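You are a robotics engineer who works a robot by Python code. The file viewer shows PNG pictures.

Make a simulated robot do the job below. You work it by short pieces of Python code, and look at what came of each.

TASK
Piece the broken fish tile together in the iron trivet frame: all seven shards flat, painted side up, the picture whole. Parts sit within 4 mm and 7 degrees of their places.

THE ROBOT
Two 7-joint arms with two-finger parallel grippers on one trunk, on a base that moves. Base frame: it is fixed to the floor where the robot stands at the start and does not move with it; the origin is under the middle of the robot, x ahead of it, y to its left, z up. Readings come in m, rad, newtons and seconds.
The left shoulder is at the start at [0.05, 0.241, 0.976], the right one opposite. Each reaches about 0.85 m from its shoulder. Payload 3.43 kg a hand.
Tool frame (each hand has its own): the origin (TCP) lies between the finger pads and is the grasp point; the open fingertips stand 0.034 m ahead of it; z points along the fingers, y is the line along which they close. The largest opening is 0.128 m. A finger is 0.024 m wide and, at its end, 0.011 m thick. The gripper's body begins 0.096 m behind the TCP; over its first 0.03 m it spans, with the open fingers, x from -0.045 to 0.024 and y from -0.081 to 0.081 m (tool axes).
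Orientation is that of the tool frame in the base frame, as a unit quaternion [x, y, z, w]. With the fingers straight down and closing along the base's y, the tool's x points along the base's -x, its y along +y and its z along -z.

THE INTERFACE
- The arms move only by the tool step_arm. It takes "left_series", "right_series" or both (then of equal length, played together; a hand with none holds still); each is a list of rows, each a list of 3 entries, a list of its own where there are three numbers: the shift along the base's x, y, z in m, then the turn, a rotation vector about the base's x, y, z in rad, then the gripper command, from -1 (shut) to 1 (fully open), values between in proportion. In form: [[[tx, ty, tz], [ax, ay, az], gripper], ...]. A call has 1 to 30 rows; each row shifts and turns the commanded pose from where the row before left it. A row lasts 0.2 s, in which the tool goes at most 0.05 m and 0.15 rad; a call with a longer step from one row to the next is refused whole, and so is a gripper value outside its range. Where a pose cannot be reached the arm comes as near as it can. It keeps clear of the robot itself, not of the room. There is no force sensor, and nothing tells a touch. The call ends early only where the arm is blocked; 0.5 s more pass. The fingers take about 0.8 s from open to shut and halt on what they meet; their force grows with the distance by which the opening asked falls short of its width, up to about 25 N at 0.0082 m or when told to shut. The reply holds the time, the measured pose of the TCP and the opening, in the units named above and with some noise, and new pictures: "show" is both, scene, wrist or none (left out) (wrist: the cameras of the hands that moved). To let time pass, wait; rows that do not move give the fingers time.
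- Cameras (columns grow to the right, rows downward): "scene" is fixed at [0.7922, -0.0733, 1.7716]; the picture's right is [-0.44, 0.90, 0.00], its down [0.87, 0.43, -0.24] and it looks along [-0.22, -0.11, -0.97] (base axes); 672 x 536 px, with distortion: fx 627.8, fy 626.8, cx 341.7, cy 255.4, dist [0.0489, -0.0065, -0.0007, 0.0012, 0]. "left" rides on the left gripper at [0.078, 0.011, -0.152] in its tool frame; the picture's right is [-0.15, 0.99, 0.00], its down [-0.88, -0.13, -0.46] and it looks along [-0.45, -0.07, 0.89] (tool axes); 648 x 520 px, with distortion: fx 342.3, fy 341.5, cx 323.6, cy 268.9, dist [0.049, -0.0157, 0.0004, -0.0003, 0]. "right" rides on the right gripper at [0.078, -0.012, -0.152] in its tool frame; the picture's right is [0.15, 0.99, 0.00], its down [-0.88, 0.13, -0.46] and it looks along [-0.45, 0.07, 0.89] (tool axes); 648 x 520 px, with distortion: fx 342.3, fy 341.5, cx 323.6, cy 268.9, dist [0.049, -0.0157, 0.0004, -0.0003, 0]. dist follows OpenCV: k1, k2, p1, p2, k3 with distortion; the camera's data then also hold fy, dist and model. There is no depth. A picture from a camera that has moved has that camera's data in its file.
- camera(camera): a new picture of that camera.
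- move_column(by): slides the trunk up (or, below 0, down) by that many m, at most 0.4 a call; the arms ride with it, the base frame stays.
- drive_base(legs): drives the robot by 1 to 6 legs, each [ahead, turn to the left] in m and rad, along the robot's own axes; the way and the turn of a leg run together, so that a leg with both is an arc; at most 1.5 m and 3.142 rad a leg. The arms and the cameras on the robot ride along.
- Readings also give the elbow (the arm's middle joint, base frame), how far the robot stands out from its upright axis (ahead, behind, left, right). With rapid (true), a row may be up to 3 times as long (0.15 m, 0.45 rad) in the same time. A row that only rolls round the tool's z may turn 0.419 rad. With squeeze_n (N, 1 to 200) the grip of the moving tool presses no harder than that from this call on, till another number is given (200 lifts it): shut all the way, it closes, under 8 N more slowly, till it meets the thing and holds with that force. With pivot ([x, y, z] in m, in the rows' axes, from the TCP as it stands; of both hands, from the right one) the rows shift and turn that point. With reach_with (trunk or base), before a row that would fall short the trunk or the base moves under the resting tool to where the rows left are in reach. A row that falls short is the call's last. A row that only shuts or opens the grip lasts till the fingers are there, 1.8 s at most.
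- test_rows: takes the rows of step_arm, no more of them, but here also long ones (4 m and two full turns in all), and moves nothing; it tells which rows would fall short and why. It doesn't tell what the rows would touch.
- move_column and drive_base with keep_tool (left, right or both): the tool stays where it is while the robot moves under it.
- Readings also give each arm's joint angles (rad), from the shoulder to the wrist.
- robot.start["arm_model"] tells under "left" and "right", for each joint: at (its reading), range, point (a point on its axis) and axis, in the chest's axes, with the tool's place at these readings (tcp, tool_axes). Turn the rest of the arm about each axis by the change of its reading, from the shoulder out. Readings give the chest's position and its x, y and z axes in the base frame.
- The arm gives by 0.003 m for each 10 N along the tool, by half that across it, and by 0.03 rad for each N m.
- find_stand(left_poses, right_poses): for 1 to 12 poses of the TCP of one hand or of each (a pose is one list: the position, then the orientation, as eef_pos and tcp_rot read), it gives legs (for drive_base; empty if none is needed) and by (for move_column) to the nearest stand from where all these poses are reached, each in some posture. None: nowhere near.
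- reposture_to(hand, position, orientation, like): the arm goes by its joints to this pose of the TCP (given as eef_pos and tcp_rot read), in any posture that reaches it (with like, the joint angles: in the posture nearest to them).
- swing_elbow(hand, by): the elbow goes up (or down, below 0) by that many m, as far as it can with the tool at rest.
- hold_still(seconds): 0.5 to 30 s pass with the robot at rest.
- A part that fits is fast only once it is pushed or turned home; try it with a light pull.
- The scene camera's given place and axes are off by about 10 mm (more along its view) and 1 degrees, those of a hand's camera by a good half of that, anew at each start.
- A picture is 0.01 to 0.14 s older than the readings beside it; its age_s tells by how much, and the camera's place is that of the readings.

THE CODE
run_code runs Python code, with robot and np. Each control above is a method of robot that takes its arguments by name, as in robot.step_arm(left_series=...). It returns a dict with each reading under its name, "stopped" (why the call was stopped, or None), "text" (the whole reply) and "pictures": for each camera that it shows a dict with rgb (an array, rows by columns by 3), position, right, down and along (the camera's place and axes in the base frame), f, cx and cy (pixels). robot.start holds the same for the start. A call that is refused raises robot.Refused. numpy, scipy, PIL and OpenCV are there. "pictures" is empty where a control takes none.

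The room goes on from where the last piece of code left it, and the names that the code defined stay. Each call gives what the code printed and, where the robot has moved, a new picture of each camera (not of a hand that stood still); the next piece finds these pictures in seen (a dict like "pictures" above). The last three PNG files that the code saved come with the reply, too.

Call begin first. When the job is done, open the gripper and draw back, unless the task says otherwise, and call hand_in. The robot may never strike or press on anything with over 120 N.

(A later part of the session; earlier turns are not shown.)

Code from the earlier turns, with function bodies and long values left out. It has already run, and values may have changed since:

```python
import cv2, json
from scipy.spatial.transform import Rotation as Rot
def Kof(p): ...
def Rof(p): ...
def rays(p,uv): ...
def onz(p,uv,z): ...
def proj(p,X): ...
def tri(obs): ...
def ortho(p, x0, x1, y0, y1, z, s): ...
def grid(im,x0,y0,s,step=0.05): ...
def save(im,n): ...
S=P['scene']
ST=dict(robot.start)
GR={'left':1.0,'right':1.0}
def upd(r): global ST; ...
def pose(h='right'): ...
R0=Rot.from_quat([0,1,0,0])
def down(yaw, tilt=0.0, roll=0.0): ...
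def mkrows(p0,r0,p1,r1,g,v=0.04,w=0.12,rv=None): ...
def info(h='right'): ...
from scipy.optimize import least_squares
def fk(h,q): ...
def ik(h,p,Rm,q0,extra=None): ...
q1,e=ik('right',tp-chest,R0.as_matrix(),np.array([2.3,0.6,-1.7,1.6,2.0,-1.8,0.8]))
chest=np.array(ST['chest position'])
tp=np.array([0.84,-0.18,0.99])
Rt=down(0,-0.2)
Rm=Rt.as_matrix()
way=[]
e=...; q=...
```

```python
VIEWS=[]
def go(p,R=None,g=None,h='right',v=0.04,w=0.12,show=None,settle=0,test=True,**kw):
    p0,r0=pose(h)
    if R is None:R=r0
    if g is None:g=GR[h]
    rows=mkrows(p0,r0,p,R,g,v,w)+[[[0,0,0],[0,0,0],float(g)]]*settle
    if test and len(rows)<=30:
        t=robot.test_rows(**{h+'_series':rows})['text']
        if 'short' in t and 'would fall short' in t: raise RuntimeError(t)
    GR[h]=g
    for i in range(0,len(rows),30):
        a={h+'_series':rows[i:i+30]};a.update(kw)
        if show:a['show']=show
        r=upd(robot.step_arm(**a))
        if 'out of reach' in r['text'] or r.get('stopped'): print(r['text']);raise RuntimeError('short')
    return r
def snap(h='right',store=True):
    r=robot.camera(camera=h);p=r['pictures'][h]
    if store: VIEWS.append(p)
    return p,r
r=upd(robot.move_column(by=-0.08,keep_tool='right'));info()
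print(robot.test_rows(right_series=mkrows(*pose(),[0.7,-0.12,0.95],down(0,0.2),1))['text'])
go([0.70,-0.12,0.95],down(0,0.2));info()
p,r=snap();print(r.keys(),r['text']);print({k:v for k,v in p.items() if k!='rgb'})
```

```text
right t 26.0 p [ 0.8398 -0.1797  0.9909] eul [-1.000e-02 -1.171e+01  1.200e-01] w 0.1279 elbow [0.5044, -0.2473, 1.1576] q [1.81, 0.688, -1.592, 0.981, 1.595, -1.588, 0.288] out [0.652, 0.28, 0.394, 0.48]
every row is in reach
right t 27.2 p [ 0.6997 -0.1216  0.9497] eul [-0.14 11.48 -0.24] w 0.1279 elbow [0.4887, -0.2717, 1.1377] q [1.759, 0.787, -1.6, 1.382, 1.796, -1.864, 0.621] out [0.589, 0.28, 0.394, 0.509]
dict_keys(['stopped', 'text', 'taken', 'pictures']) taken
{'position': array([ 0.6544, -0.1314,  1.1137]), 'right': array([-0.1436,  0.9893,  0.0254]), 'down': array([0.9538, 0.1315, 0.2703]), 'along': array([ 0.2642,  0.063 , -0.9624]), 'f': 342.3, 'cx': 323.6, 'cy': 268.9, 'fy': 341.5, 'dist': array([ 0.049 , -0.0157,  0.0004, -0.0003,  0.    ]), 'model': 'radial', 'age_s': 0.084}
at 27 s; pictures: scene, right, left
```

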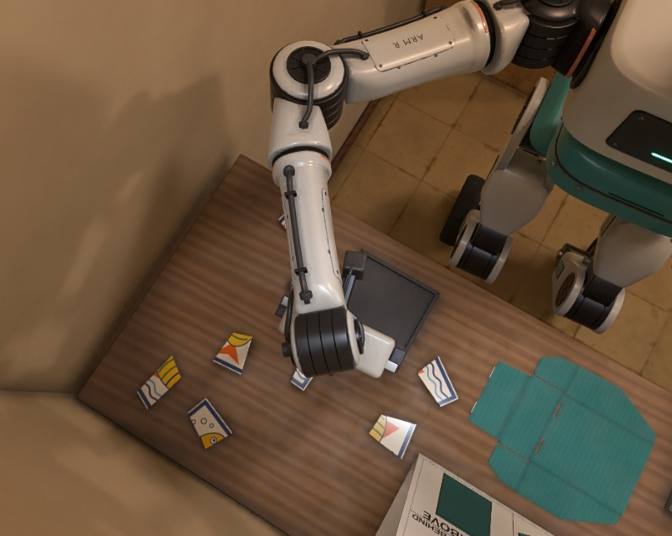

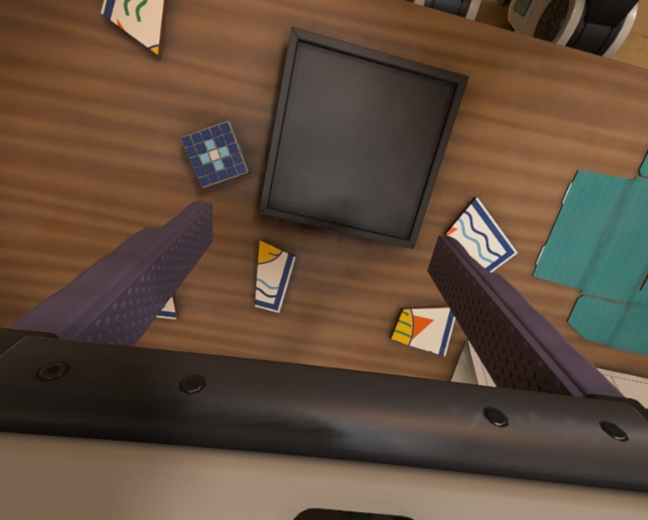

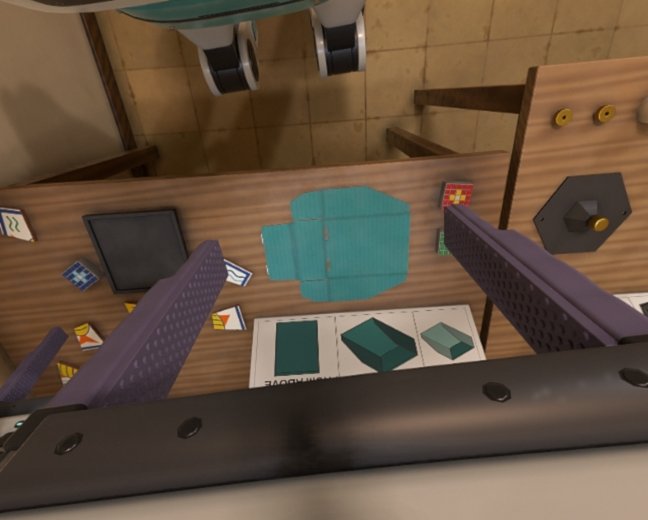

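```python
for i in range(4):
    p,r=snap(store=False);print(p['position'],p['right'],p['along'])
def snapn(n=3,h='right',tag=None,store=True):
    ps=[robot.camera(camera=h)['pictures'][h] for i in range(n)]
    p=dict(ps[0])
    p['rgb']=np.mean([q['rgb'] for q in ps],0).round().astype(np.uint8)
    p['position']=np.mean([q['position'] for q in ps],0)
    R=Rot.from_matrix(np.array([Rof(q) for q in ps])).mean().as_matrix()
    p['right'],p['down'],p['along']=R.T
    p['tcp']=pose(h);p['tag']=tag;p['w']=ST[h+'_gripper_width']
    if store:VIEWS.append(p)
    return p
VIEWS.clear()
T=np.array([0.648,-0.213,0.79])
def view(T,yaw,tilt,t,roll=0,tag=None):
    R=down(yaw,tilt,roll);p=np.array(T)-R.apply(t)
    assert p[2]>0.85,p
    go(p,R,settle=2);v=snapn(tag=tag);print(len(VIEWS)-1,pose()[0].round(3),ST['right_elbow'],ST['right_joint angles']);return v
for yaw,tilt,t in [(0,0.3,[0.0,0,0.08]),(0,0,[0.03,0,0.08]),(0.8,0.1,[0.02,0,0.09]),(1.5,0.2,[0.01,0,0.09]),(1.5,0,[0.06,-0.04,0.12]),(0.5,0,[0.05,-0.08,0.14])]:
    view(T,yaw,tilt,t,tag='cal')
def sheet(vs,n=3,sc=0.66):
    ims=[cv2.resize(v['rgb'][:380],None,fx=sc,fy=sc,interpolation=cv2.INTER_AREA) for v in vs]
    while len(ims)%n: ims.append(ims[0]*0)
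    return np.vstack([np.hstack(ims[i:i+n]) for i in range(0,len(ims),n)])
save(sheet(VIEWS),'a.png')
```

```text
[ 0.6544 -0.1314  1.1137] [-0.1436  0.9893  0.0254] [ 0.2642  0.063  -0.9624]
[ 0.6544 -0.1314  1.1137] [-0.1436  0.9893  0.0254] [ 0.2642  0.063  -0.9624]
[ 0.6544 -0.1314  1.1137] [-0.1436  0.9893  0.0254] [ 0.2642  0.063  -0.9624]
[ 0.6544 -0.1314  1.1137] [-0.1436  0.9893  0.0254] [ 0.2642  0.063  -0.9624]
0 [ 0.671 -0.212  0.865] [0.4563, -0.3068, 1.1046] [1.623, 0.953, -1.676, 1.351, 1.73, -1.792, 0.4]
1 [ 0.678 -0.213  0.87 ] [0.4041, -0.3407, 1.1075] [1.632, 1.147, -1.623, 1.656, 1.595, -1.573, 0.504]
2 [ 0.669 -0.192  0.877] [0.4266, -0.326, 1.1141] [1.698, 1.065, -1.674, 1.669, 1.614, -1.677, -0.206]
3 [ 0.65  -0.186  0.878] [0.4213, -0.3316, 1.1103] [1.695, 1.093, -1.669, 1.859, 1.492, -1.71, -0.75]
4 [ 0.612 -0.151  0.909] [0.3861, -0.3458, 1.1153] [1.726, 1.21, -1.585, 2.004, 1.67, -1.667, -0.709]
5 [ 0.653 -0.117  0.93 ] [0.4345, -0.3203, 1.1284] [1.778, 1.028, -1.597, 1.836, 1.719, -1.688, 0.309]
at 37 s; pictures: scene, right, a.png
```

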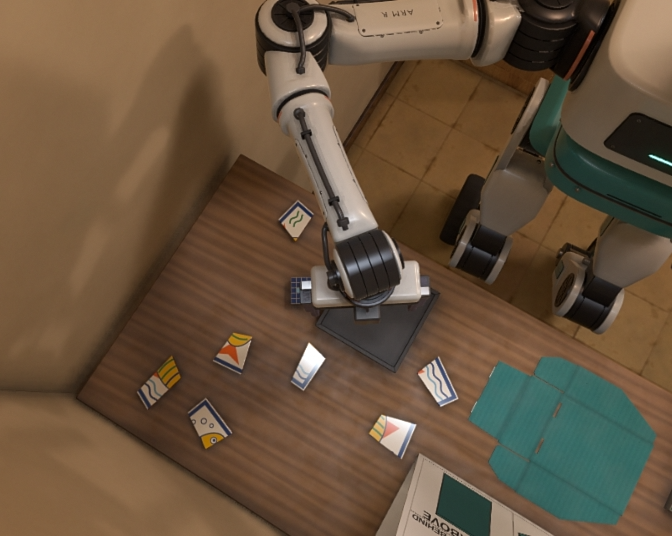

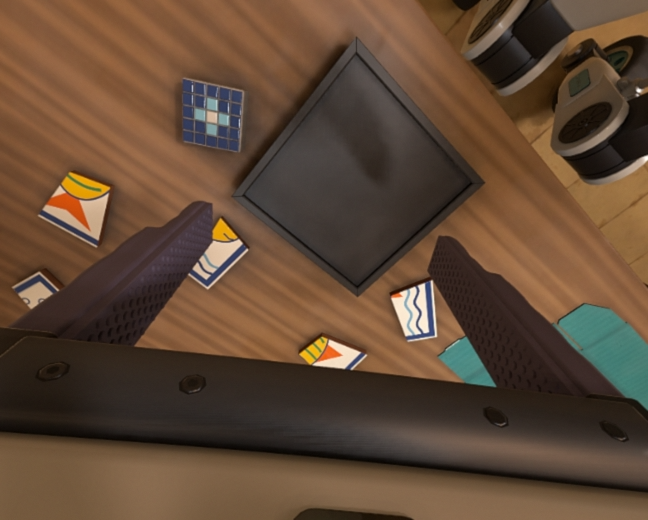

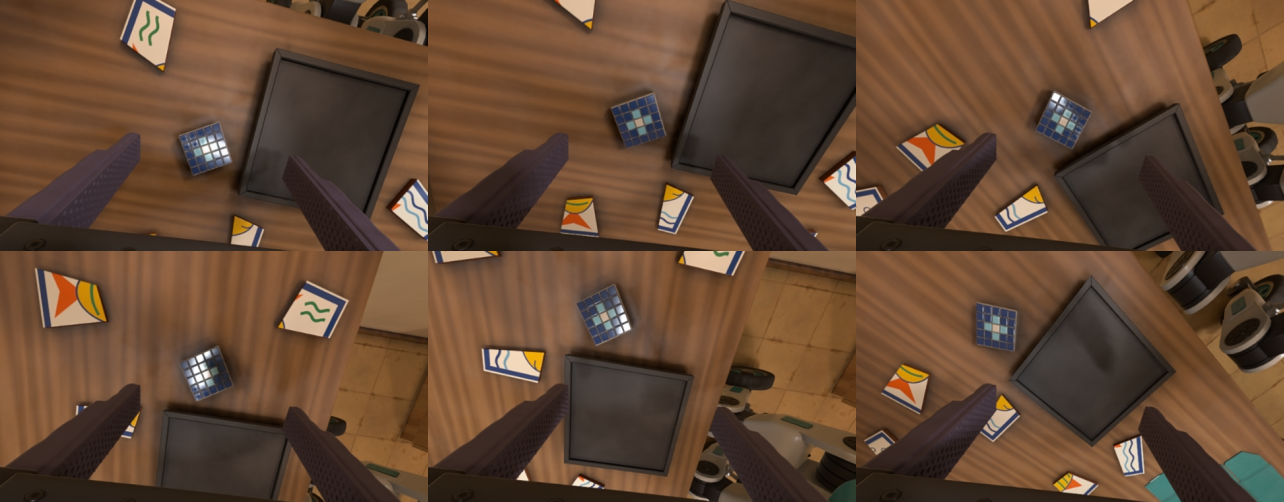

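```python
F=np.array([0.62,-0.088,0.79])
n0=len(VIEWS)
view(F,0,0,[0.03,0,0.09],tag='frame')
view(F,-0.8,0.0,[0.03,0,0.09],tag='frame')
view(F,-1.6,0.1,[0.03,0,0.10],tag='frame')
view([0.683,0.037,0.79],-0.8,0.0,[0.02,0.02,0.07],tag='wave')
view([0.784,0.01,0.79],0.8,0.0,[-0.01,0.03,0.08],tag='fin') if 0 else None
view([0.751,-0.152,0.79],0,0.0,[0.02,0,0.07],tag='glare')
view([0.751,-0.152,0.79],1.5,0.0,[0.02,0,0.07],tag='glare')
view([0.784,0.01,0.79],1.5,-0.15,[0.0,0,0.13],tag='fin') if 0 else None
view([0.783,-0.263,0.79],0.0,0.0,[0.01,0,0.07],tag='tail')
view([0.88,-0.29,0.79],-0.3,-0.35,[0.0,0,0.09],tag='far')
save(sheet(VIEWS[n0:]),'a.png')
```

```text
6 [ 0.651 -0.088  0.879] [0.4502, -0.3132, 1.118] [1.73, 0.974, -1.691, 1.895, 1.649, -1.555, 0.915]
7 [ 0.641 -0.111  0.88 ] [0.4303, -0.3226, 1.1181] [1.766, 1.051, -1.717, 1.922, 1.669, -1.562, 1.651]
8 [ 0.62  -0.127  0.886] [0.3889, -0.3457, 1.1087] [1.751, 1.197, -1.67, 1.981, 1.73, -1.534, 2.379]
9 [0.681 0.009 0.86 ] [0.5184, -0.2442, 1.1187] [1.663, 0.668, -1.691, 1.735, 1.634, -1.494, 1.852]
10 [ 0.77  -0.153  0.862] [0.4916, -0.2702, 1.1081] [1.637, 0.782, -1.672, 1.26, 1.634, -1.538, 0.469]
11 [ 0.755 -0.132  0.859] [0.4911, -0.2741, 1.1079] [1.616, 0.805, -1.641, 1.374, 1.609, -1.541, -0.942]
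12 [ 0.792 -0.26   0.861] [0.4919, -0.2728, 1.1061] [1.609, 0.796, -1.649, 0.909, 1.623, -1.548, 0.115]
13 [ 0.851 -0.283  0.874] [0.4696, -0.2903, 1.1109] [1.651, 0.874, -1.723, 1.058, 1.494, -1.206, 0.501]
at 54 s; pictures: scene, right, a.png
```

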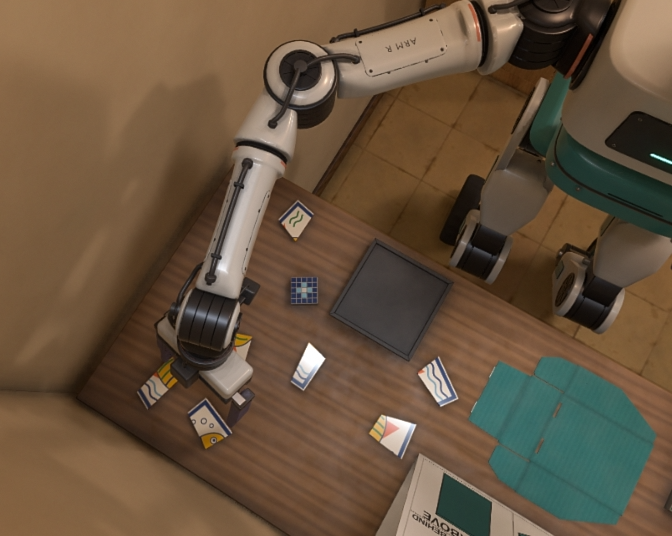

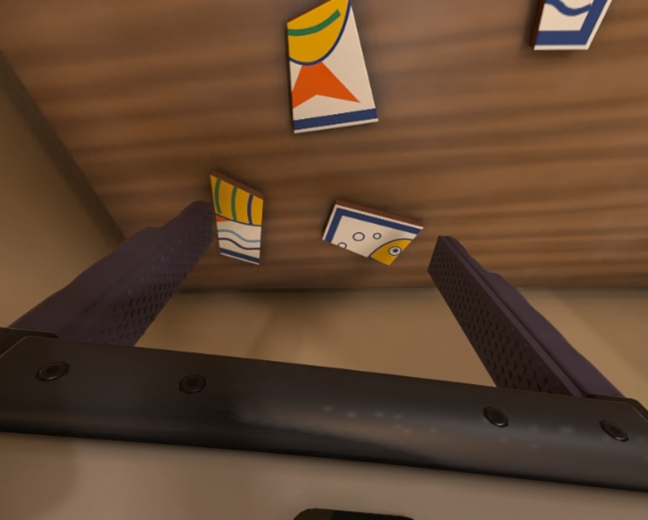

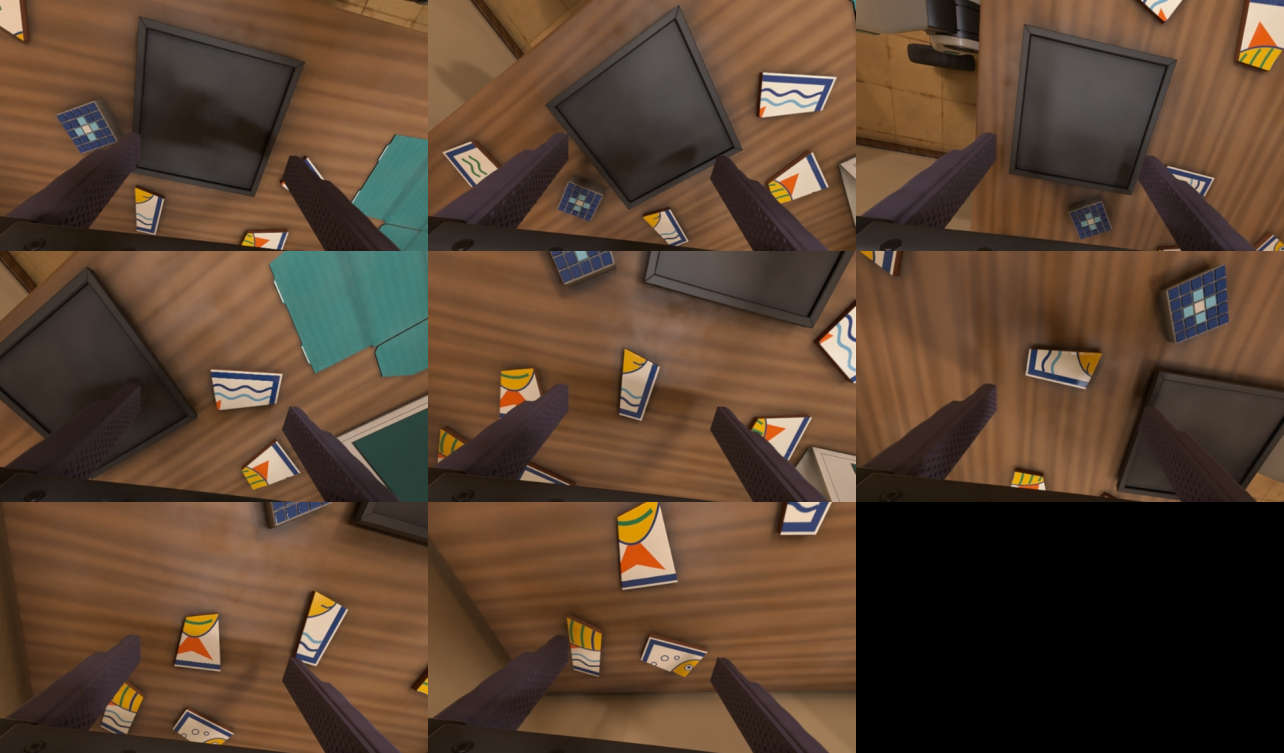

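```python
ims=[]
for i,v in enumerate(VIEWS[:13]):
    o=ortho(v,0.48,0.76,-0.26,0.04,0.797,1000);o=grid(o,0.48,-0.26,1000);cv2.putText(o,str(i),(250,270),0,0.8,(255,255,0),2);ims.append(o)
o=grid(ortho(seen['scene'],0.48,0.76,-0.26,0.04,0.797,1000),0.48,-0.26,1000);ims.append(o)
o=grid(ortho(S,0.48,0.76,-0.26,0.04,0.797,1000),0.48,-0.26,1000);ims.append(o)
ims.append(o*0)
save(np.vstack([np.hstack(ims[i:i+4]) for i in range(0,16,4)]),'a.png')
```

```text
at 54 s; pictures: a.png
```

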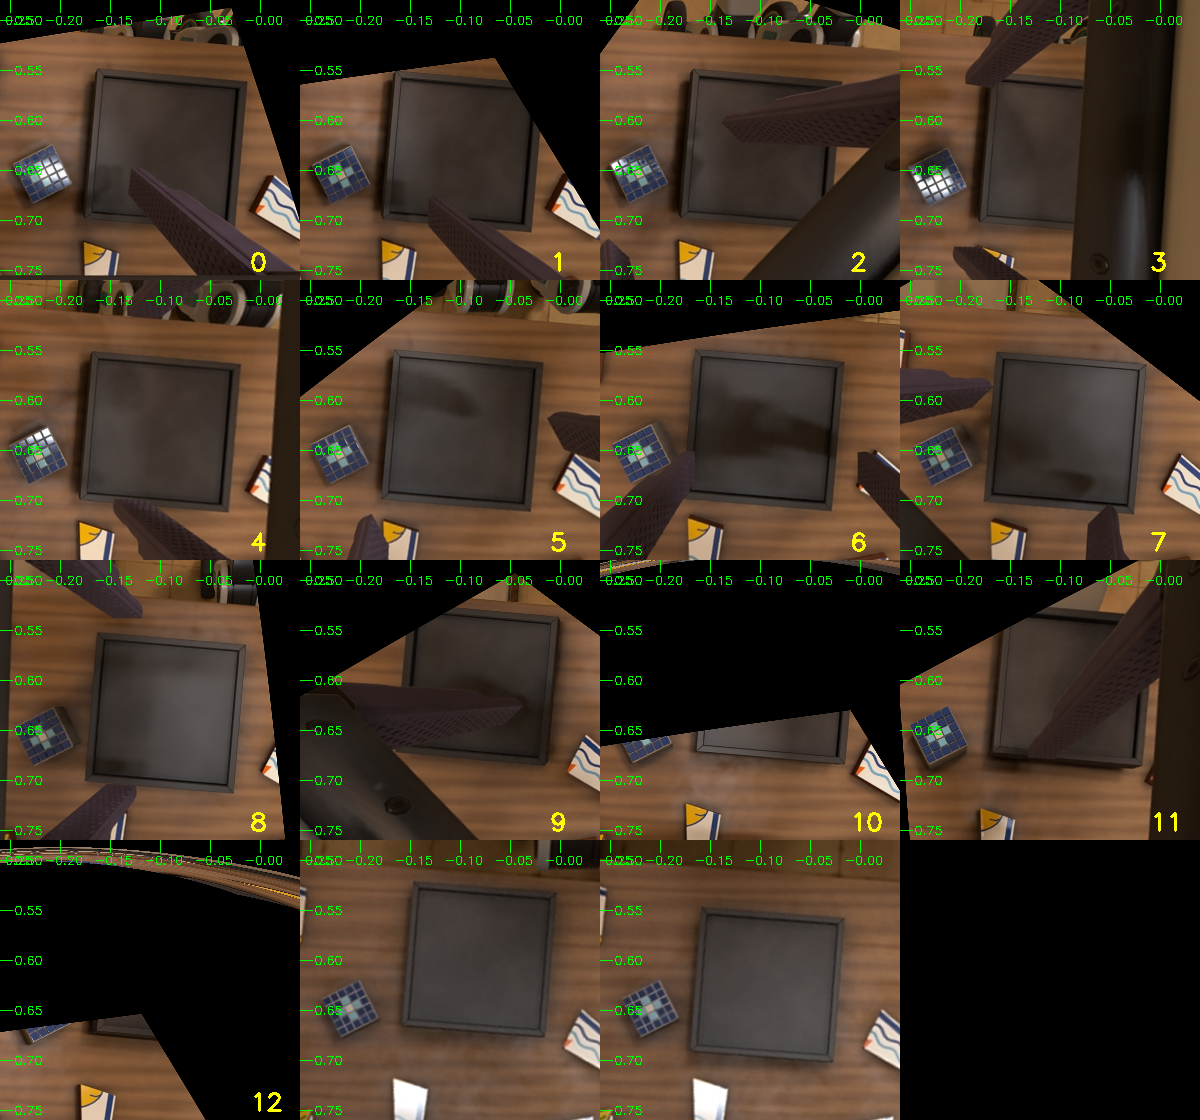

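```python
GM=np.full((520,648),255,np.uint8)
for poly in ([(0,318),(140,219),(163,218),(190,194),(221,197),(221,246),(146,348),(0,348)],[(420,268),(436,228),(463,231),(495,262),(525,274),(635,395),(488,392)],[(0,325),(648,390),(648,520),(0,520)]):
    cv2.fillPoly(GM,[np.array(poly,np.int32)],0)
GM[:3]=0;GM[:,:3]=0;GM[:,-3:]=0
def ortho2(p,x0,x1,y0,y1,z,s,mask=None):
    xs=x0+np.arange(int(round((x1-x0)*s)))/s; ys=y0+np.arange(int(round((y1-y0)*s)))/s
    Y,X=np.meshgrid(ys,xs);W=np.c_[X.ravel(),Y.ravel(),np.full(X.size,z)]
    c=(W-p['position'])@Rof(p); ok=(c[:,2]>0.02)&(np.hypot(c[:,0],c[:,1])<1.35*c[:,2])
    uv=proj(p,W).astype(np.float32);uv[~ok]=-100
    u=uv[:,0].reshape(X.shape);v=uv[:,1].reshape(X.shape)
    if mask is None: mask=np.full(p['rgb'].shape[:2],255,np.uint8)
    return cv2.remap(p['rgb'],u,v,cv2.INTER_CUBIC),cv2.remap(mask,u,v,cv2.INTER_NEAREST)
def tracks(views,z=0.79,s=1500,box=(0.5,0.95,-0.40,0.09),maxd=0.012):
    O=[ortho2(v,*box,z,s,GM) for v in views]
    G=[cv2.cvtColor(o[0],cv2.COLOR_RGB2GRAY) for o in O]
    M=[cv2.erode(o[1],np.ones((19,19),np.uint8)) for o in O]
    T=[]
    def w(pt): return np.array([box[0]+pt[1]/s,box[2]+pt[0]/s,z])
    for i in range(len(views)):
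        c=cv2.goodFeaturesToTrack(G[i],40,0.04,10,mask=M[i],blockSize=9)
        if c is None: continue
        tr=[[(i,proj(views[i],w(pt))[0])] for pt in c[:,0]]
        for j in range(len(views)):
            if j==i: continue
            lk=dict(winSize=(17,17),maxLevel=2,criteria=(3,50,0.003))
            d,st,er=cv2.calcOpticalFlowPyrLK(G[i],G[j],c,None,**lk)
            for k in range(len(c)):
                a=c[k,0];b=d[k,0]
                if not st[k] or np.linalg.norm(a-b)>maxd*s: continue
                if not(0<=b[1]<M[j].shape[0]-1 and 0<=b[0]<M[j].shape[1]-1) or not M[j][int(b[1]),int(b[0])]: continue
                A=cv2.getRectSubPix(G[i],(17,17),tuple(map(float,a))).astype(float);B=cv2.getRectSubPix(G[j],(17,17),tuple(map(float,b))).astype(float)
                if np.corrcoef(A.ravel(),B.ravel())[0,1]<0.95: continue
                tr[k].append((j,proj(views[j],w(b))[0]))
        T+=[t for t in tr if len(t)>=3]
    return T
TR=tracks(VIEWS);print(len(TR),sum(map(len,TR)),np.bincount([j for t in TR for j,_ in t]))
def corr(p,c,dv=None):
    q=dict(p);R=Rof(p)
    q['position']=p['position']+R@c[:3];R2=R@Rot.from_rotvec(c[3:6]).as_matrix()
    if dv is not None:
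        q['position']=q['position']+dv[:3];R2=Rot.from_rotvec(dv[3:]).as_matrix()@R2
    q['right'],q['down'],q['along']=R2.T
    return q
def bundle(views,TR,c0=np.zeros(6),sp=0.0004,sr=0.002):
    vi=np.array([j for t in TR for j,_ in t]);ti=np.array([k for k,t in enumerate(TR) for _ in t]);uv=np.array([u for t in TR for _,u in t])
    n=cv2.undistortPoints(uv.reshape(-1,1,2),Kof(views[0]),np.array(views[0]['dist'])).reshape(-1,2);n=np.c_[n,np.ones(len(n))]
    nv=len(views);wt=np.ones(len(vi))
    def solve(x):
        vs=[corr(v,x[:6],x[6+6*i:12+6*i]) for i,v in enumerate(views)]
        Rs=np.array([Rof(v) for v in vs])[vi];o=np.array([v['position'] for v in vs])[vi]
        d=np.einsum('nij,nj->ni',Rs,n);d/=np.linalg.norm(d,axis=1)[:,None]
        Mx=(np.eye(3)-d[:,:,None]*d[:,None,:])*wt[:,None,None]
        A=np.zeros((len(TR),3,3));b=np.zeros((len(TR),3));np.add.at(A,ti,Mx);np.add.at(b,ti,np.einsum('nij,nj->ni',Mx,o))
        X=np.linalg.solve(A+1e-9*np.eye(3),b[:,:,None])[:,:,0]
        c=np.einsum('nji,nj->ni',Rs,X[ti]-o)
        return X,(c[:,:2]/c[:,2:]-n[:,:2])*342
    def f(x):
        X,e=solve(x)
        return np.r_[(e*np.sqrt(wt)[:,None]).ravel()/1.0,x[:3]/0.006,x[3:6]/0.012,(x[6:].reshape(-1,6)/np.array([sp]*3+[sr]*3)).ravel()]
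    x=np.r_[c0,np.zeros(6*nv)]
    for it in range(4):
        s=least_squares(f,x,x_scale=0.001,max_nfev=8);x=s.x;X,e=solve(x);en=np.linalg.norm(e,axis=1);wt=1/(1+(en/0.5)**2)
    cov=np.linalg.inv(s.jac.T@s.jac)
    print('med err',np.median(en),'c',x[:6].round(4),'sd',np.sqrt(np.diag(cov))[:6].round(4))
    return x[:6],x[6:].reshape(-1,6),X
CAL,DV,X=bundle(VIEWS,TR);print((DV*1000).round(1))
cen={'weed':(0.547,-0.277),'tail':(0.783,-0.263),'belly':(0.871,-0.344),'head':(0.891,-0.247),'glare':(0.751,-0.152),'fin':(0.784,0.01),'wave':(0.683,0.037),'mos':(0.65,-0.213)}
for k,c in cen.items():
    m=np.linalg.norm(X[:,:2]-c,axis=1)<0.04
    if m.any(): print(k,m.sum(),np.percentile(X[m,2],[25,50,75]).round(4))
```

```text
267 1350 [ 73 164 127  58  92 155 106 114  56  62 122  75  99  47]
med err 0.12595581703219993 c [-0.0016  0.0036 -0.0011 -0.      0.0029 -0.0024] sd [0.0004 0.0007 0.0011 0.0017 0.0014 0.0016]
[[-0.1 -0.4 -0.3 -2.   1.1  0.6]
 [-0.5  0.3  0.5  0.4  0.5  2.1]
 [ 0.3  0.2  0.1  1.  -1.6 -1.2]
 [-0.4  0.1 -0.4  0.9  3.4 -0. ]
 [ 0.2 -0.1  0.4 -0.2 -1.9 -0.8]
 [ 0.1  0.  -0.4 -0.3  1.1  0.7]
 [ 0.1 -0.   0.1 -0.3 -0.4 -0.1]
 [-0.3 -0.2 -0.6 -0.8  2.9 -0.3]
 [ 0.2  0.1  0.6  0.1 -2.7  0. ]
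 [ 0.   0.1  0.1  0.2 -0.3  0.9]
 [ 0.1 -0.3  0.2 -0.2 -0.5 -0.6]
 [ 0.  -0.1 -0.2 -0.6 -0.3 -0.7]
 [ 0.3  0.1 -0.1  0.  -1.7 -0.2]
 [ 0.1  0.2 -0.   0.9 -0.3 -0.4]]
weed 19 [0.7908 0.7911 0.7911]
tail 35 [0.79   0.7902 0.7905]
head 5 [0.7898 0.7898 0.7898]
glare 71 [0.7896 0.7897 0.7899]
fin 32 [0.7893 0.7894 0.7896]
wave 36 [0.7892 0.7894 0.7899]
mos 40 [0.8022 0.8023 0.8025]
at 54 s; pictures: none, as the robot has not moved
```

```python
CV=[corr(v,CAL,DV[i]) for i,v in enumerate(VIEWS)]
def zoom(v,u0,v0,w,h,k=6,gamma=0.7):
    im=v['rgb'][v0:v0+h,u0:u0+w]
    im=(255*(im/255.)**gamma).astype(np.uint8)
    im=cv2.resize(im,None,fx=k,fy=k,interpolation=cv2.INTER_CUBIC)
    for u in range((u0+9)//10*10,u0+w,10):
        c=int((u-u0+0.5)*k);cv2.line(im,(c,0),(c,6),(0,255,0),1)
        if u%20==0:cv2.putText(im,str(u),(c-12,18),0,0.4,(0,255,0),1)
    for u in range((v0+9)//10*10,v0+h,10):
        c=int((u-v0+0.5)*k);cv2.line(im,(0,c),(6,c),(0,255,0),1)
        if u%20==0:cv2.putText(im,str(u),(8,c+4),0,0.4,(0,255,0),1)
    return im
save(zoom(CV[13],200,160,240,120,5),'a.png')
save(zoom(CV[11],400,140,248,240,5,0.55),'b.png')
save(zoom(CV[6],180,10,300,300,4,0.55),'c.png')
```

```text
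at 54 s; pictures: a.png, b.png, c.png
```

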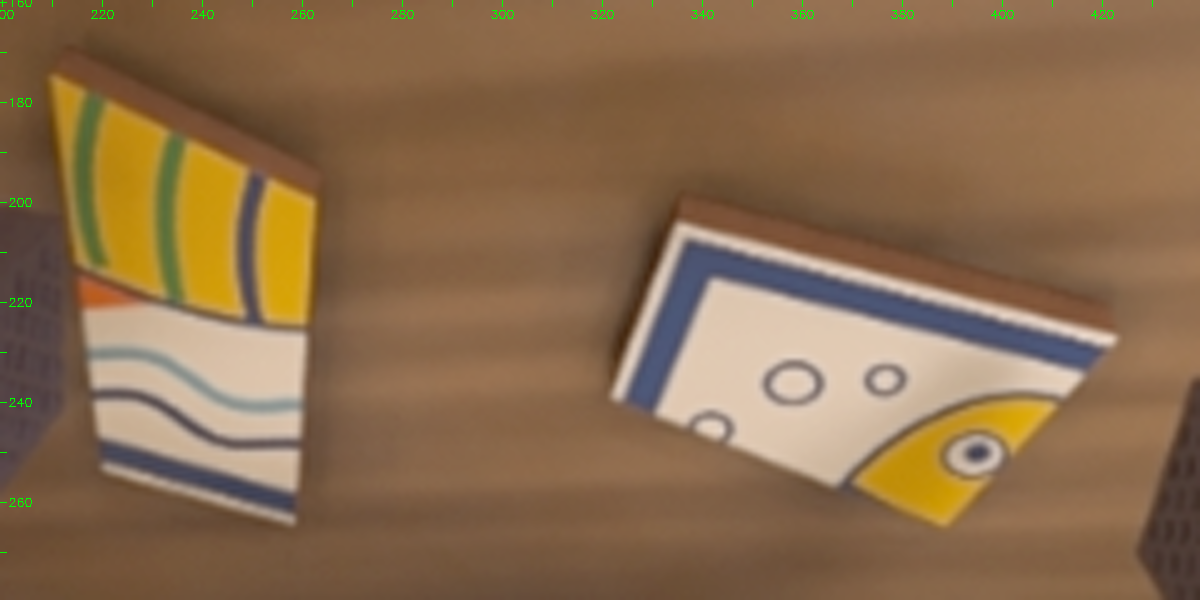

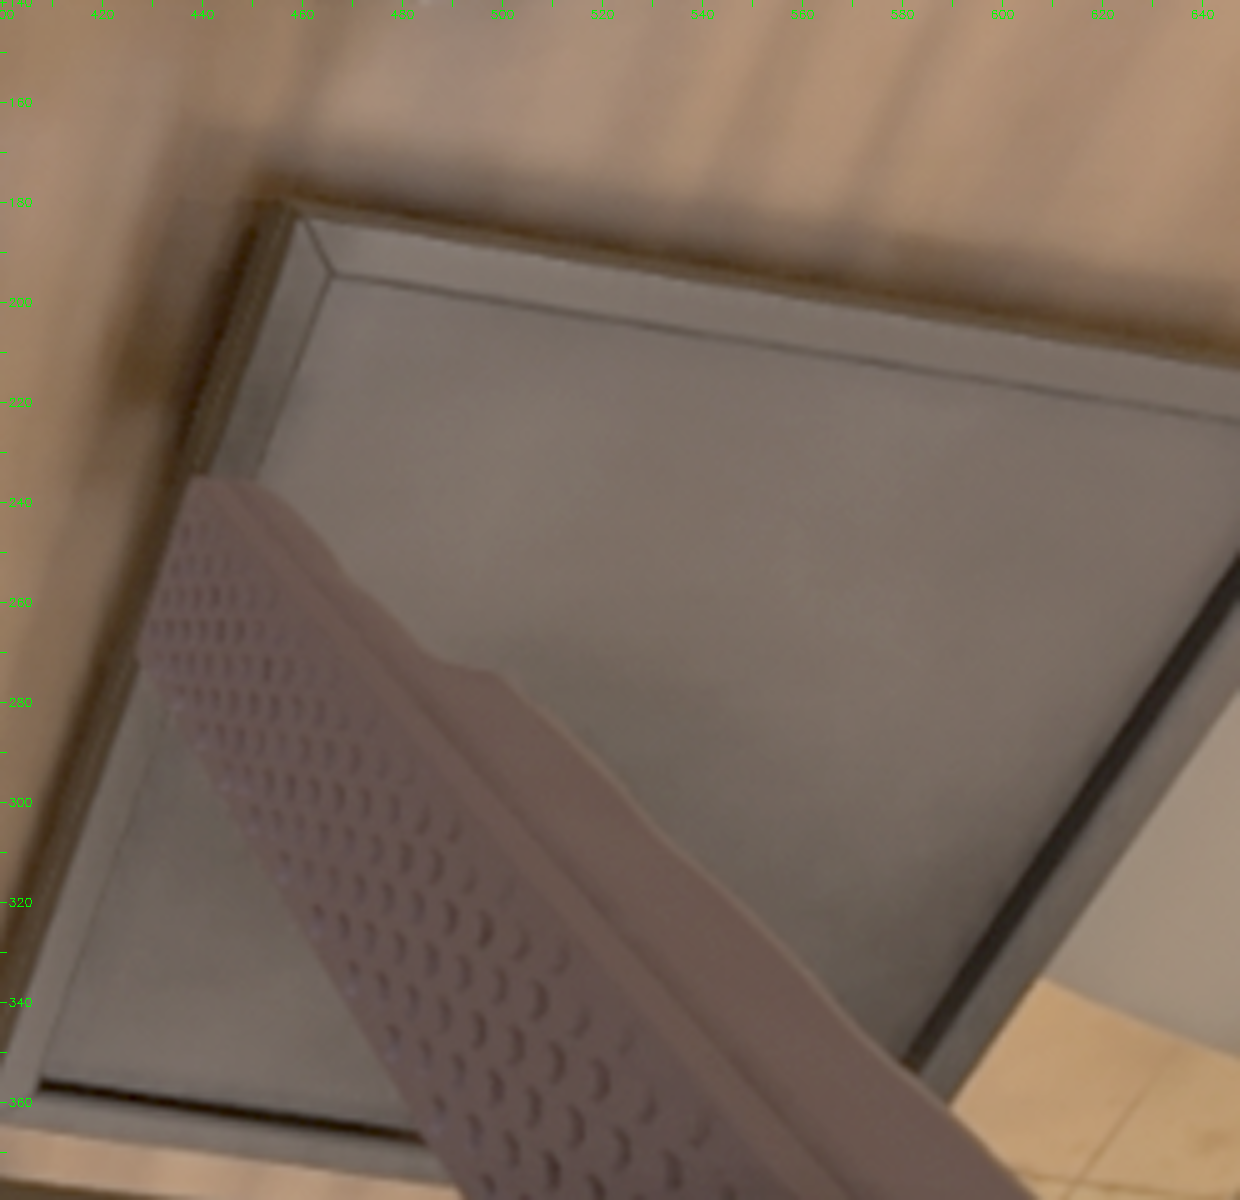

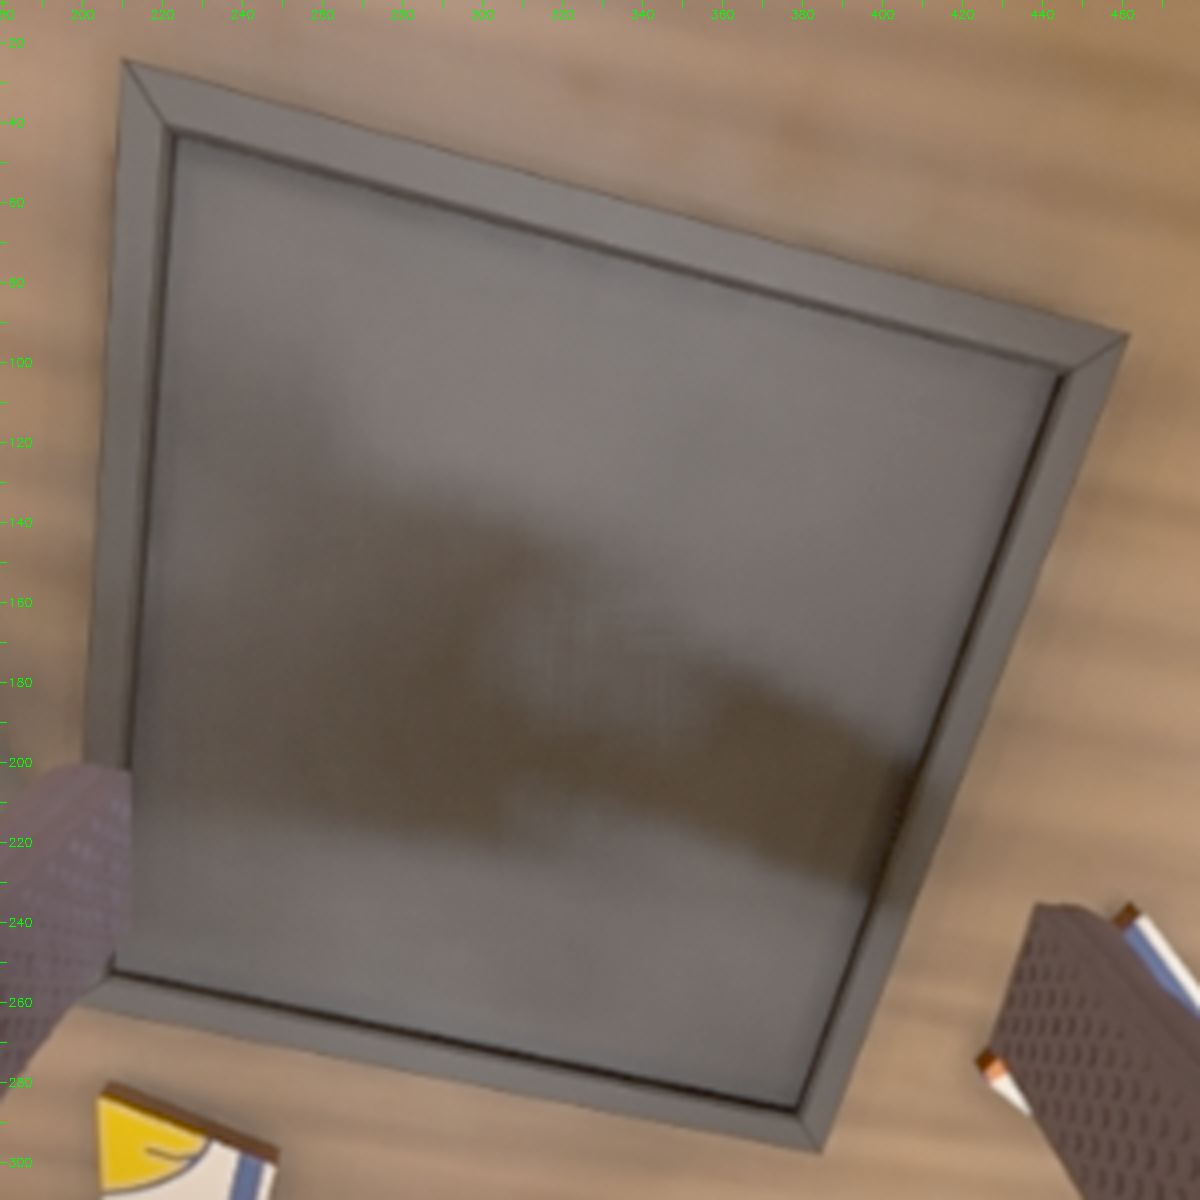

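```python
def vert(p,top,bot,ztop):
    A=onz(p,top,ztop)[0];zs=np.linspace(ztop-0.03,ztop,301)
    e=np.linalg.norm(proj(p,np.c_[np.full(301,A[0]),np.full(301,A[1]),zs])-bot,axis=1);return round(ztop-zs[e.argmin()],4),e.min().round(2)
print(vert(CV[13],(335,204.2),(336.3,198.2),0.79),vert(CV[13],(422.8,227.3),(420.5,221),0.79),vert(CV[13],(209.8,174.3),(213,168.5),0.79))
from scipy.ndimage import map_coordinates,gaussian_filter
def samp(img,uv): return map_coordinates(img,[uv[...,1],uv[...,0]],order=1,mode='nearest')
def sq(c,th,h,z):
    R=np.array([[np.cos(th),-np.sin(th)],[np.sin(th),np.cos(th)]])
    return np.c_[np.array([[-h,-h],[h,-h],[h,h],[-h,h]])@R.T+c,np.full(4,z)]
def edgepts(p,img,poly,rng_=0.003,pol=1,mask=None,n=24,inset=0.1,thr=0.,sides=None):
    # poly CCW seen from above; outward normal; pol=+1: img rises outward
    out=[]
    for k in range(len(poly)):
        if sides is not None and k not in sides: continue
        a,b=poly[k],poly[(k+1)%len(poly)];t=(b-a)/np.linalg.norm(b-a);nn=np.cross(t,[0,0,1.]);
        ss=np.linspace(-rng_,rng_,41)
        for f in np.linspace(inset,1-inset,n):
            c=a+(b-a)*f;uv=proj(p,c+ss[:,None]*nn)
            if uv.min()<2 or uv[:,0].max()>img.shape[1]-3 or uv[:,1].max()>img.shape[0]-3: continue
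            if mask is not None and samp(mask,uv).min()<200: continue
            pr=samp(img,uv);g=pol*np.gradient(gaussian_filter(pr,1.5));i=g.argmax()
            if i<3 or i>37 or g[i]<thr: continue
            lo=i
            while lo>0 and g[lo-1]>0.5*g[i]:lo-=1
            hi=i
            while hi<40 and g[hi+1]>0.5*g[i]:hi+=1
            w=g[lo:hi+1]-0.5*g[i];s0=(ss[lo:hi+1]*w).sum()/w.sum()
            out.append((k,proj(p,c+s0*nn)[0],g[i]))
    return out
def satimg(p):
    f=p['rgb'].astype(float);return gaussian_filter(f[...,0]-f[...,2],0.5)
def grey(p): return p['rgb'].astype(float).mean(2)
def polyres(p,E,poly):
    if not len(E): return np.zeros(0)
    k=np.array([e[0] for e in E]);W=onz(p,np.array([e[1] for e in E]),poly[0,2])
    a=poly[k];b=poly[(k+1)%len(poly)];t=(b-a)/np.linalg.norm(b-a,axis=1)[:,None];nn=np.cross(t,[0,0,1.])
    return ((W-a)*nn).sum(1)
def fitsq(vs,x0,imgf,pol,rngs=(0.005,0.002)):
    x=np.array(x0,float)
    for rg_ in rngs:
        Es=[]
        for p in vs:
            po=sq(x[:2],x[2],x[3],x[4]);c=p['position']
            Es.append(edgepts(p,imgf(p),po,rg_,pol,GM))
        s=least_squares(lambda x:np.concatenate([polyres(p,E,sq(x[:2],x[2],x[3],x[4])) for p,E in zip(vs,Es)]),x,loss='soft_l1',f_scale=0.0002,x_scale=0.001);x=s.x
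    print(x.round(4),len(s.fun),np.median(np.abs(s.fun)).round(5));return x
vs=[CV[i] for i in (5,6,7,8)]
xo=fitsq(vs,[0.629,-0.096,-0.072,0.074,0.797],satimg,1)
xi=fitsq(vs,[xo[0],xo[1],xo[2],xo[3]-0.007,xo[4]],grey,1,(0.003,0.0015))
xf=fitsq(vs,[xo[0],xo[1],xo[2],xi[3],xi[4]-0.004],grey,-1,(0.003,0.0015))
```

```text
(np.float64(0.0074), np.float64(1.04)) (np.float64(0.0077), np.float64(0.84)) (np.float64(0.0076), np.float64(0.28))
[ 0.6325 -0.0979 -0.0806  0.0745  0.8012] 357 0.00011
[ 0.6325 -0.0977 -0.0813  0.0687  0.7987] 372 0.0001
[ 0.6324 -0.0978 -0.0809  0.0672  0.7972] 373 9e-05
at 54 s; pictures: none, as the robot has not moved
```

```python
ZT=0.790
best={'weed':3,'tail':12,'belly':13,'head':13,'glare':10,'fin':7,'wave':9}
cen={'weed':(0.552,-0.284),'tail':(0.785,-0.270),'belly':(0.876,-0.350),'head':(0.897,-0.253),'glare':(0.757,-0.158),'fin':(0.790,0.003),'wave':(0.689,0.031)}
ims=[]
for k,i in best.items():
    c=cen[k];o,_=ortho2(CV[i],c[0]-0.05,c[0]+0.05,c[1]-0.05,c[1]+0.05,ZT,4000)
    cv2.putText(o,k,(5,20),0,0.7,(0,255,0),2);ims.append(o)
ims.append(ims[0]*0)
save(np.vstack([np.hstack(ims[:4]),np.hstack(ims[4:])]),'a.png')
```

```text
at 54 s; pictures: a.png
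```

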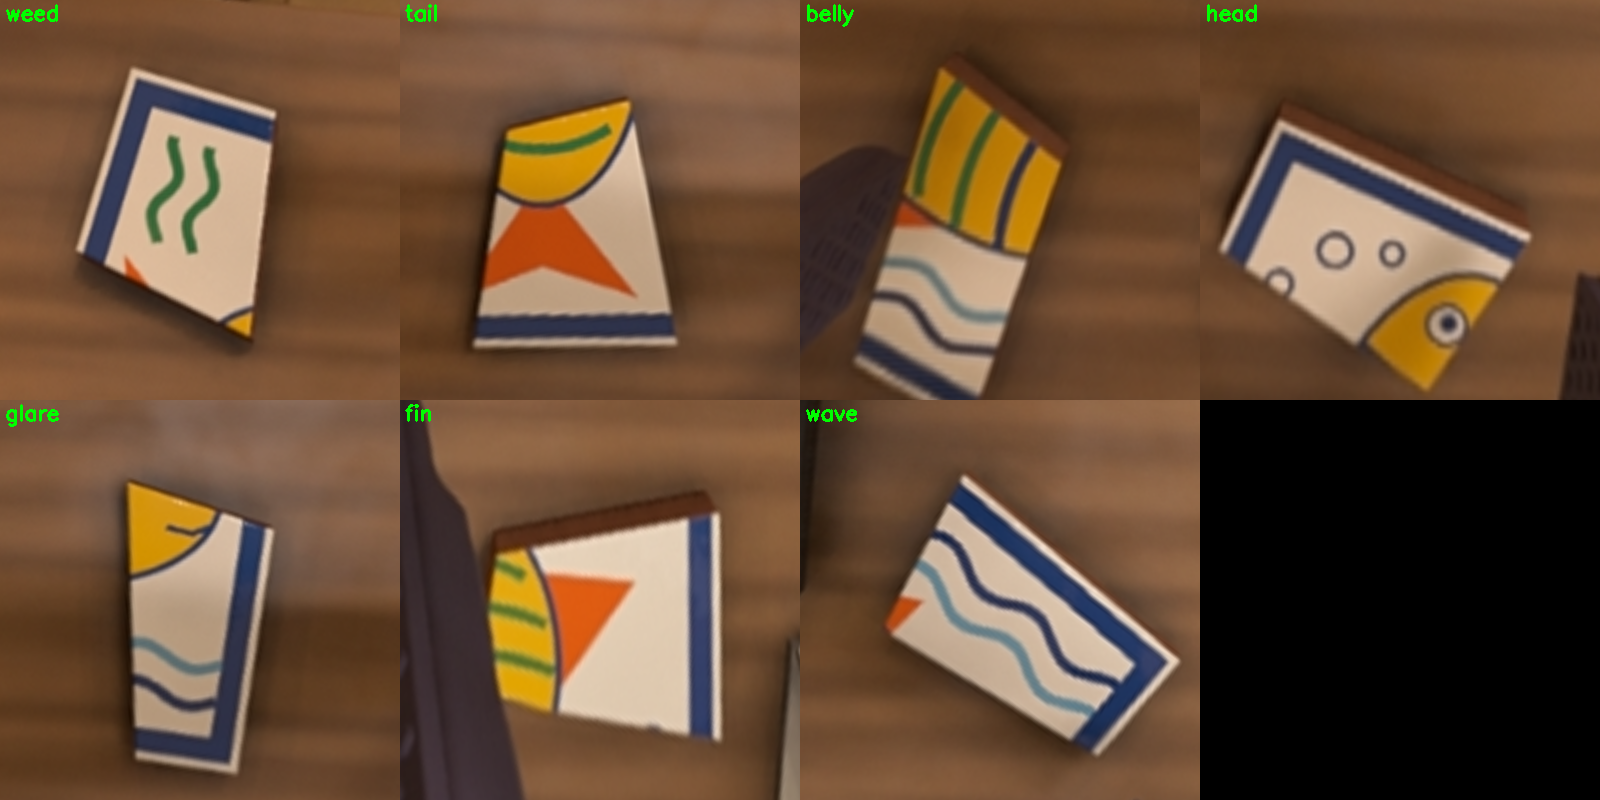

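```python
px={'weed':[(132,68),(77,249),(251,339),(276,112)],'tail':[(107,131),(74,347),(277,344),(229,100)],'belly':[(141,67),(54,360),(178,403),(262,162)],'head':[(81,119),(20,249),(228,390),(331,236)],'glare':[(128,82),(136,357),(237,373),(274,129)],'fin':[(97,155),(78,293),(321,341),(319,113)],'wave':[(163,76),(86,228),(297,354),(380,260)]}
def green(p): return p['rgb'][...,1].astype(float)
def z3(q,z): return np.c_[q,np.full(len(q),z)]
def fitpoly(p,q,z,mask=GM):
    q=q.copy()
    for rg_ in (0.002,0.0015):
        E=edgepts(p,green(p),z3(q,z),rg_,-1,mask,n=30,inset=0.06,thr=1.5)
        if len(E)<30: return None,0,0
        s=least_squares(lambda x:np.r_[polyres(p,E,z3(x.reshape(-1,2),z)),1e-3*(x-q.ravel())],q.ravel(),loss='soft_l1',f_scale=0.0001,x_scale=0.001);q=s.x.reshape(-1,2)
    return q,np.bincount([e[0] for e in E],minlength=4),np.median(np.abs(s.fun[:-8]))
def sides(q): return np.linalg.norm(np.roll(q,-1,0)-q,axis=1)
def angs(q):
    a=np.roll(q,1,0)-q;b=np.roll(q,-1,0)-q
    return np.degrees(np.arccos((a*b).sum(1)/np.linalg.norm(a,axis=1)/np.linalg.norm(b,axis=1)))
W0={};ALL={}
for k in px:
    c=cen[k];q=np.array([[c[0]-0.05+v/4000,c[1]-0.05+u/4000] for u,v in px[k]])
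    q,n,e=fitpoly(CV[best[k]],q,ZT);W0[k]=q;print(k,n,(sides(q)*1000).round(1),angs(q).round(1));ALL[k]=[]
    for i,v in enumerate(CV):
        q2,n,e=fitpoly(v,q,ZT)
        if q2 is not None and n.min()>=16:
            ALL[k].append((i,q2));print('   ',i,n,round(e*1000,2),(sides(q2)*1000).round(1),angs(q2).round(1),((q2-q).mean(0)*1000).round(1))
```

```text
weed [30 29 27 30] [47.7 48.5 56.7 37.6] [ 90.   99.7  70.  100.3]
    3 [30 29 27 30] 0.04 [47.7 48.5 56.7 37.6] [ 90.   99.7  70.  100.3] [-0. -0.]
tail [27 30 27 30] [54.8 51.1 62.3 31.5] [112.8  80.5  79.5  87.3]
    3 [27 30 28 30] 0.03 [54.8 51.  62.4 31.4] [112.9  80.6  79.4  87.2] [0.  0.1]
    5 [24 30 28 30] 0.05 [55.1 51.1 62.7 31.4] [113.   80.4  79.5  87. ] [0.1 0.1]
    12 [27 30 27 30] 0.05 [54.8 51.1 62.3 31.5] [112.8  80.5  79.5  87.3] [ 0. -0.]
    13 [27 30 26 16] 0.03 [54.8 51.1 62.2 31.5] [113.   80.3  79.7  87. ] [-0.1  0.1]
belly [ 6 17 29 24] [79.  33.2 60.7 38.5] [ 67.6  83.7  98.8 109.9]
head [30 28 27 30] [36.  63.  46.9 69.9] [90.  99.3 90.1 80.6]
    13 [30 28 27 30] 0.07 [36.  63.  46.9 69.9] [90.  99.3 90.1 80.6] [-0. -0.]
glare [28 30 30 29] [69.1 25.5 61.6 38.4] [ 70.2 100.1  90.1  99.6]
    1 [28 30 30 29] 0.06 [69.3 25.7 61.7 38.5] [ 70.2 100.   90.2  99.7] [-0.1 -0.1]
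    2 [29 23 27 27] 0.06 [69.3 25.7 61.9 38.6] [ 70.3 100.4  89.9  99.4] [-0.1 -0.1]
    4 [30 30 30 30] 0.05 [69.  25.5 61.7 38.4] [ 70.3 100.4  89.9  99.4] [-0.1 -0. ]
    10 [28 30 30 29] 0.04 [69.1 25.5 61.6 38.4] [ 70.2 100.1  90.1  99.6] [-0.  0.]
    11 [28 30 30 30] 0.05 [69.1 25.6 61.4 38.3] [ 69.8 100.2  89.9 100.1] [-0.  -0.1]
fin [ 0 18 30 24] [36.2 61.8 57.  56.6] [108.6  92.1  79.7  79.6]
    9 [28 26 28 27] 0.05 [35.6 62.7 57.4 56.6] [109.8  91.7  78.9  79.6] [-0. -0.]
wave [25 28 30 30] [43.9 62.4 31.5 71.5] [ 76.7  92.9 100.3  90. ]
    5 [27 28 30 22] 0.08 [44.2 63.4 31.9 72.2] [77.  92.9 99.9 90.2] [-0.1 -0.1]
    7 [30 28 30 30] 0.03 [44.1 62.7 31.4 71.7] [ 76.8  92.6 100.6  90. ] [-0.1 -0.1]
    9 [24 28 30 30] 0.04 [43.9 62.4 31.5 71.5] [ 76.7  92.9 100.3  90. ] [-0. -0.]
at 54 s; pictures: none, as the robot has not moved
```

```python
W0['fin']=ALL['fin'][0][1]
for k in ('tail','glare','wave'): W0[k]=np.mean([q for i,q in ALL[k] if i!=5],0)
def R2(a): return np.array([[np.cos(a),-np.sin(a)],[np.sin(a),np.cos(a)]])
def cent(q):
    x,y=q.T;c=x*np.roll(y,-1)-np.roll(x,-1)*y
    return np.array([((x+np.roll(x,-1))*c).sum(),((y+np.roll(y,-1))*c).sum()])/(3*c.sum())
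# border sides: (side index, direction angle in the tile frame); CCW: bottom 0, right 90, top 180, left 270
BOR={'weed':[(0,270),(3,180)],'tail':[(1,270)],'belly':[(1,0)],'head':[(0,180),(3,90)],'glare':[(1,0),(2,90)],'fin':[(2,180)],'wave':[(2,270),(3,0)]}
ADJ=[('weed',1,'tail',0),('weed',2,'fin',3),('fin',1,'head',1),('head',2,'glare',3),('glare',0,'belly',2),('belly',0,'wave',0),('wave',1,'tail',2),('tail',3,'belly',0),('fin',0,'belly',3)]
names=list(W0)
def sdist(q,i,pts):
    a,b=q[i],q[(i+1)%4];t=(b-a)/np.linalg.norm(b-a);return (pts-a)@np.array([t[1],-t[0]])
def assemble(W0):
    init={'weed':(-.045,.042),'tail':(-.04,-.005),'belly':(.02,-.03),'head':(.045,.03),'glare':(.05,-.033),'fin':(0,.04),'wave':(-.03,-.047)}
    x0=[]
    for k in names:
        i,a=BOR[k][-1];d=W0[k][(i+1)%4]-W0[k][i];x0+=[*init[k],np.radians(a)-np.arctan2(d[1],d[0])]
    def polys(x): return {k:(W0[k]-cent(W0[k]))@R2(x[3*j+2]).T+x[3*j:3*j+2] for j,k in enumerate(names)}
    def f(x):
        Q=polys(x);H,g=x[-2:];e=[]
        for k in names:
            for i,a in BOR[k]:
                n=np.array([np.sin(np.radians(a)),-np.cos(np.radians(a))]);e+=list(Q[k][[i,(i+1)%4]]@n-H)
        for a,i,b,j in ADJ:
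            if sides(Q[a])[i]<sides(Q[b])[j]: a,i,b,j=b,j,a,i
            e+=list(sdist(Q[a],i,Q[b][[j,(j+1)%4]])-g)
        return np.array(e)
    s=least_squares(f,np.r_[x0,0.066,0.001],loss='soft_l1',f_scale=0.0003,x_scale=0.001);print('H,gap',s.x[-2:],(s.fun*1000).round(1))
    return polys(s.x)
TQ=assemble(W0)
def rigid(A,B):
    a=A.mean(0);b=B.mean(0);H=(A-a).T@(B-b);th=np.arctan2(H[0,1]-H[1,0],H[0,0]+H[1,1]);return th,b-R2(th)@a
def paint(TQ,W0,views,s=6000):
    N=int(0.15*s);out=np.zeros((N,N,3),np.uint8);U,V=np.meshgrid((np.arange(N)-N/2)/s,-(np.arange(N)-N/2)/s)
    for k in names:
        th,t=rigid(TQ[k],W0[k]);Wp=np.c_[U.ravel(),V.ravel()]@R2(th).T+t
        uv=proj(views[k],z3(Wp,ZT)).astype(np.float32);im=cv2.remap(views[k]['rgb'],uv[:,0].reshape(N,N),uv[:,1].reshape(N,N),cv2.INTER_CUBIC)
        m=np.zeros((N,N),np.uint8);cv2.fillPoly(m,[np.round(np.c_[TQ[k][:,0]*s+N/2,N/2-TQ[k][:,1]*s]).astype(np.int32)],1);out[m>0]=im[m>0]
    return out
bv={k:CV[i] for k,i in best.items()};bv['fin']=CV[9]
save(paint(TQ,W0,bv),'a.png')
o,_=ortho2(CV[13],0.7,1.05,-0.52,-0.1,0.7825,2500);save(grid((255*(o/255)**0.7).astype(np.uint8),0.7,-0.52,2500),'b.png')
```

```text
H,gap [0.06653559 0.00139559] [ 0.  -0.1  0.1 -0.  -0.1 -0.   2.  -8.9 -0.1  0.1 -0.2  0.2  0.  -0.
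  0.  -0.   0.1 -0.2  0.   0.1 -0.   0.  -0.   0.  -0.1  0.1  0.8 -0.5
 -0.1  0.1 -0.1  0.1 -0.2  0.1 -0.   0.  -0.1  0.1 -0.1  0.1]
at 54 s; pictures: a.png, b.png
```

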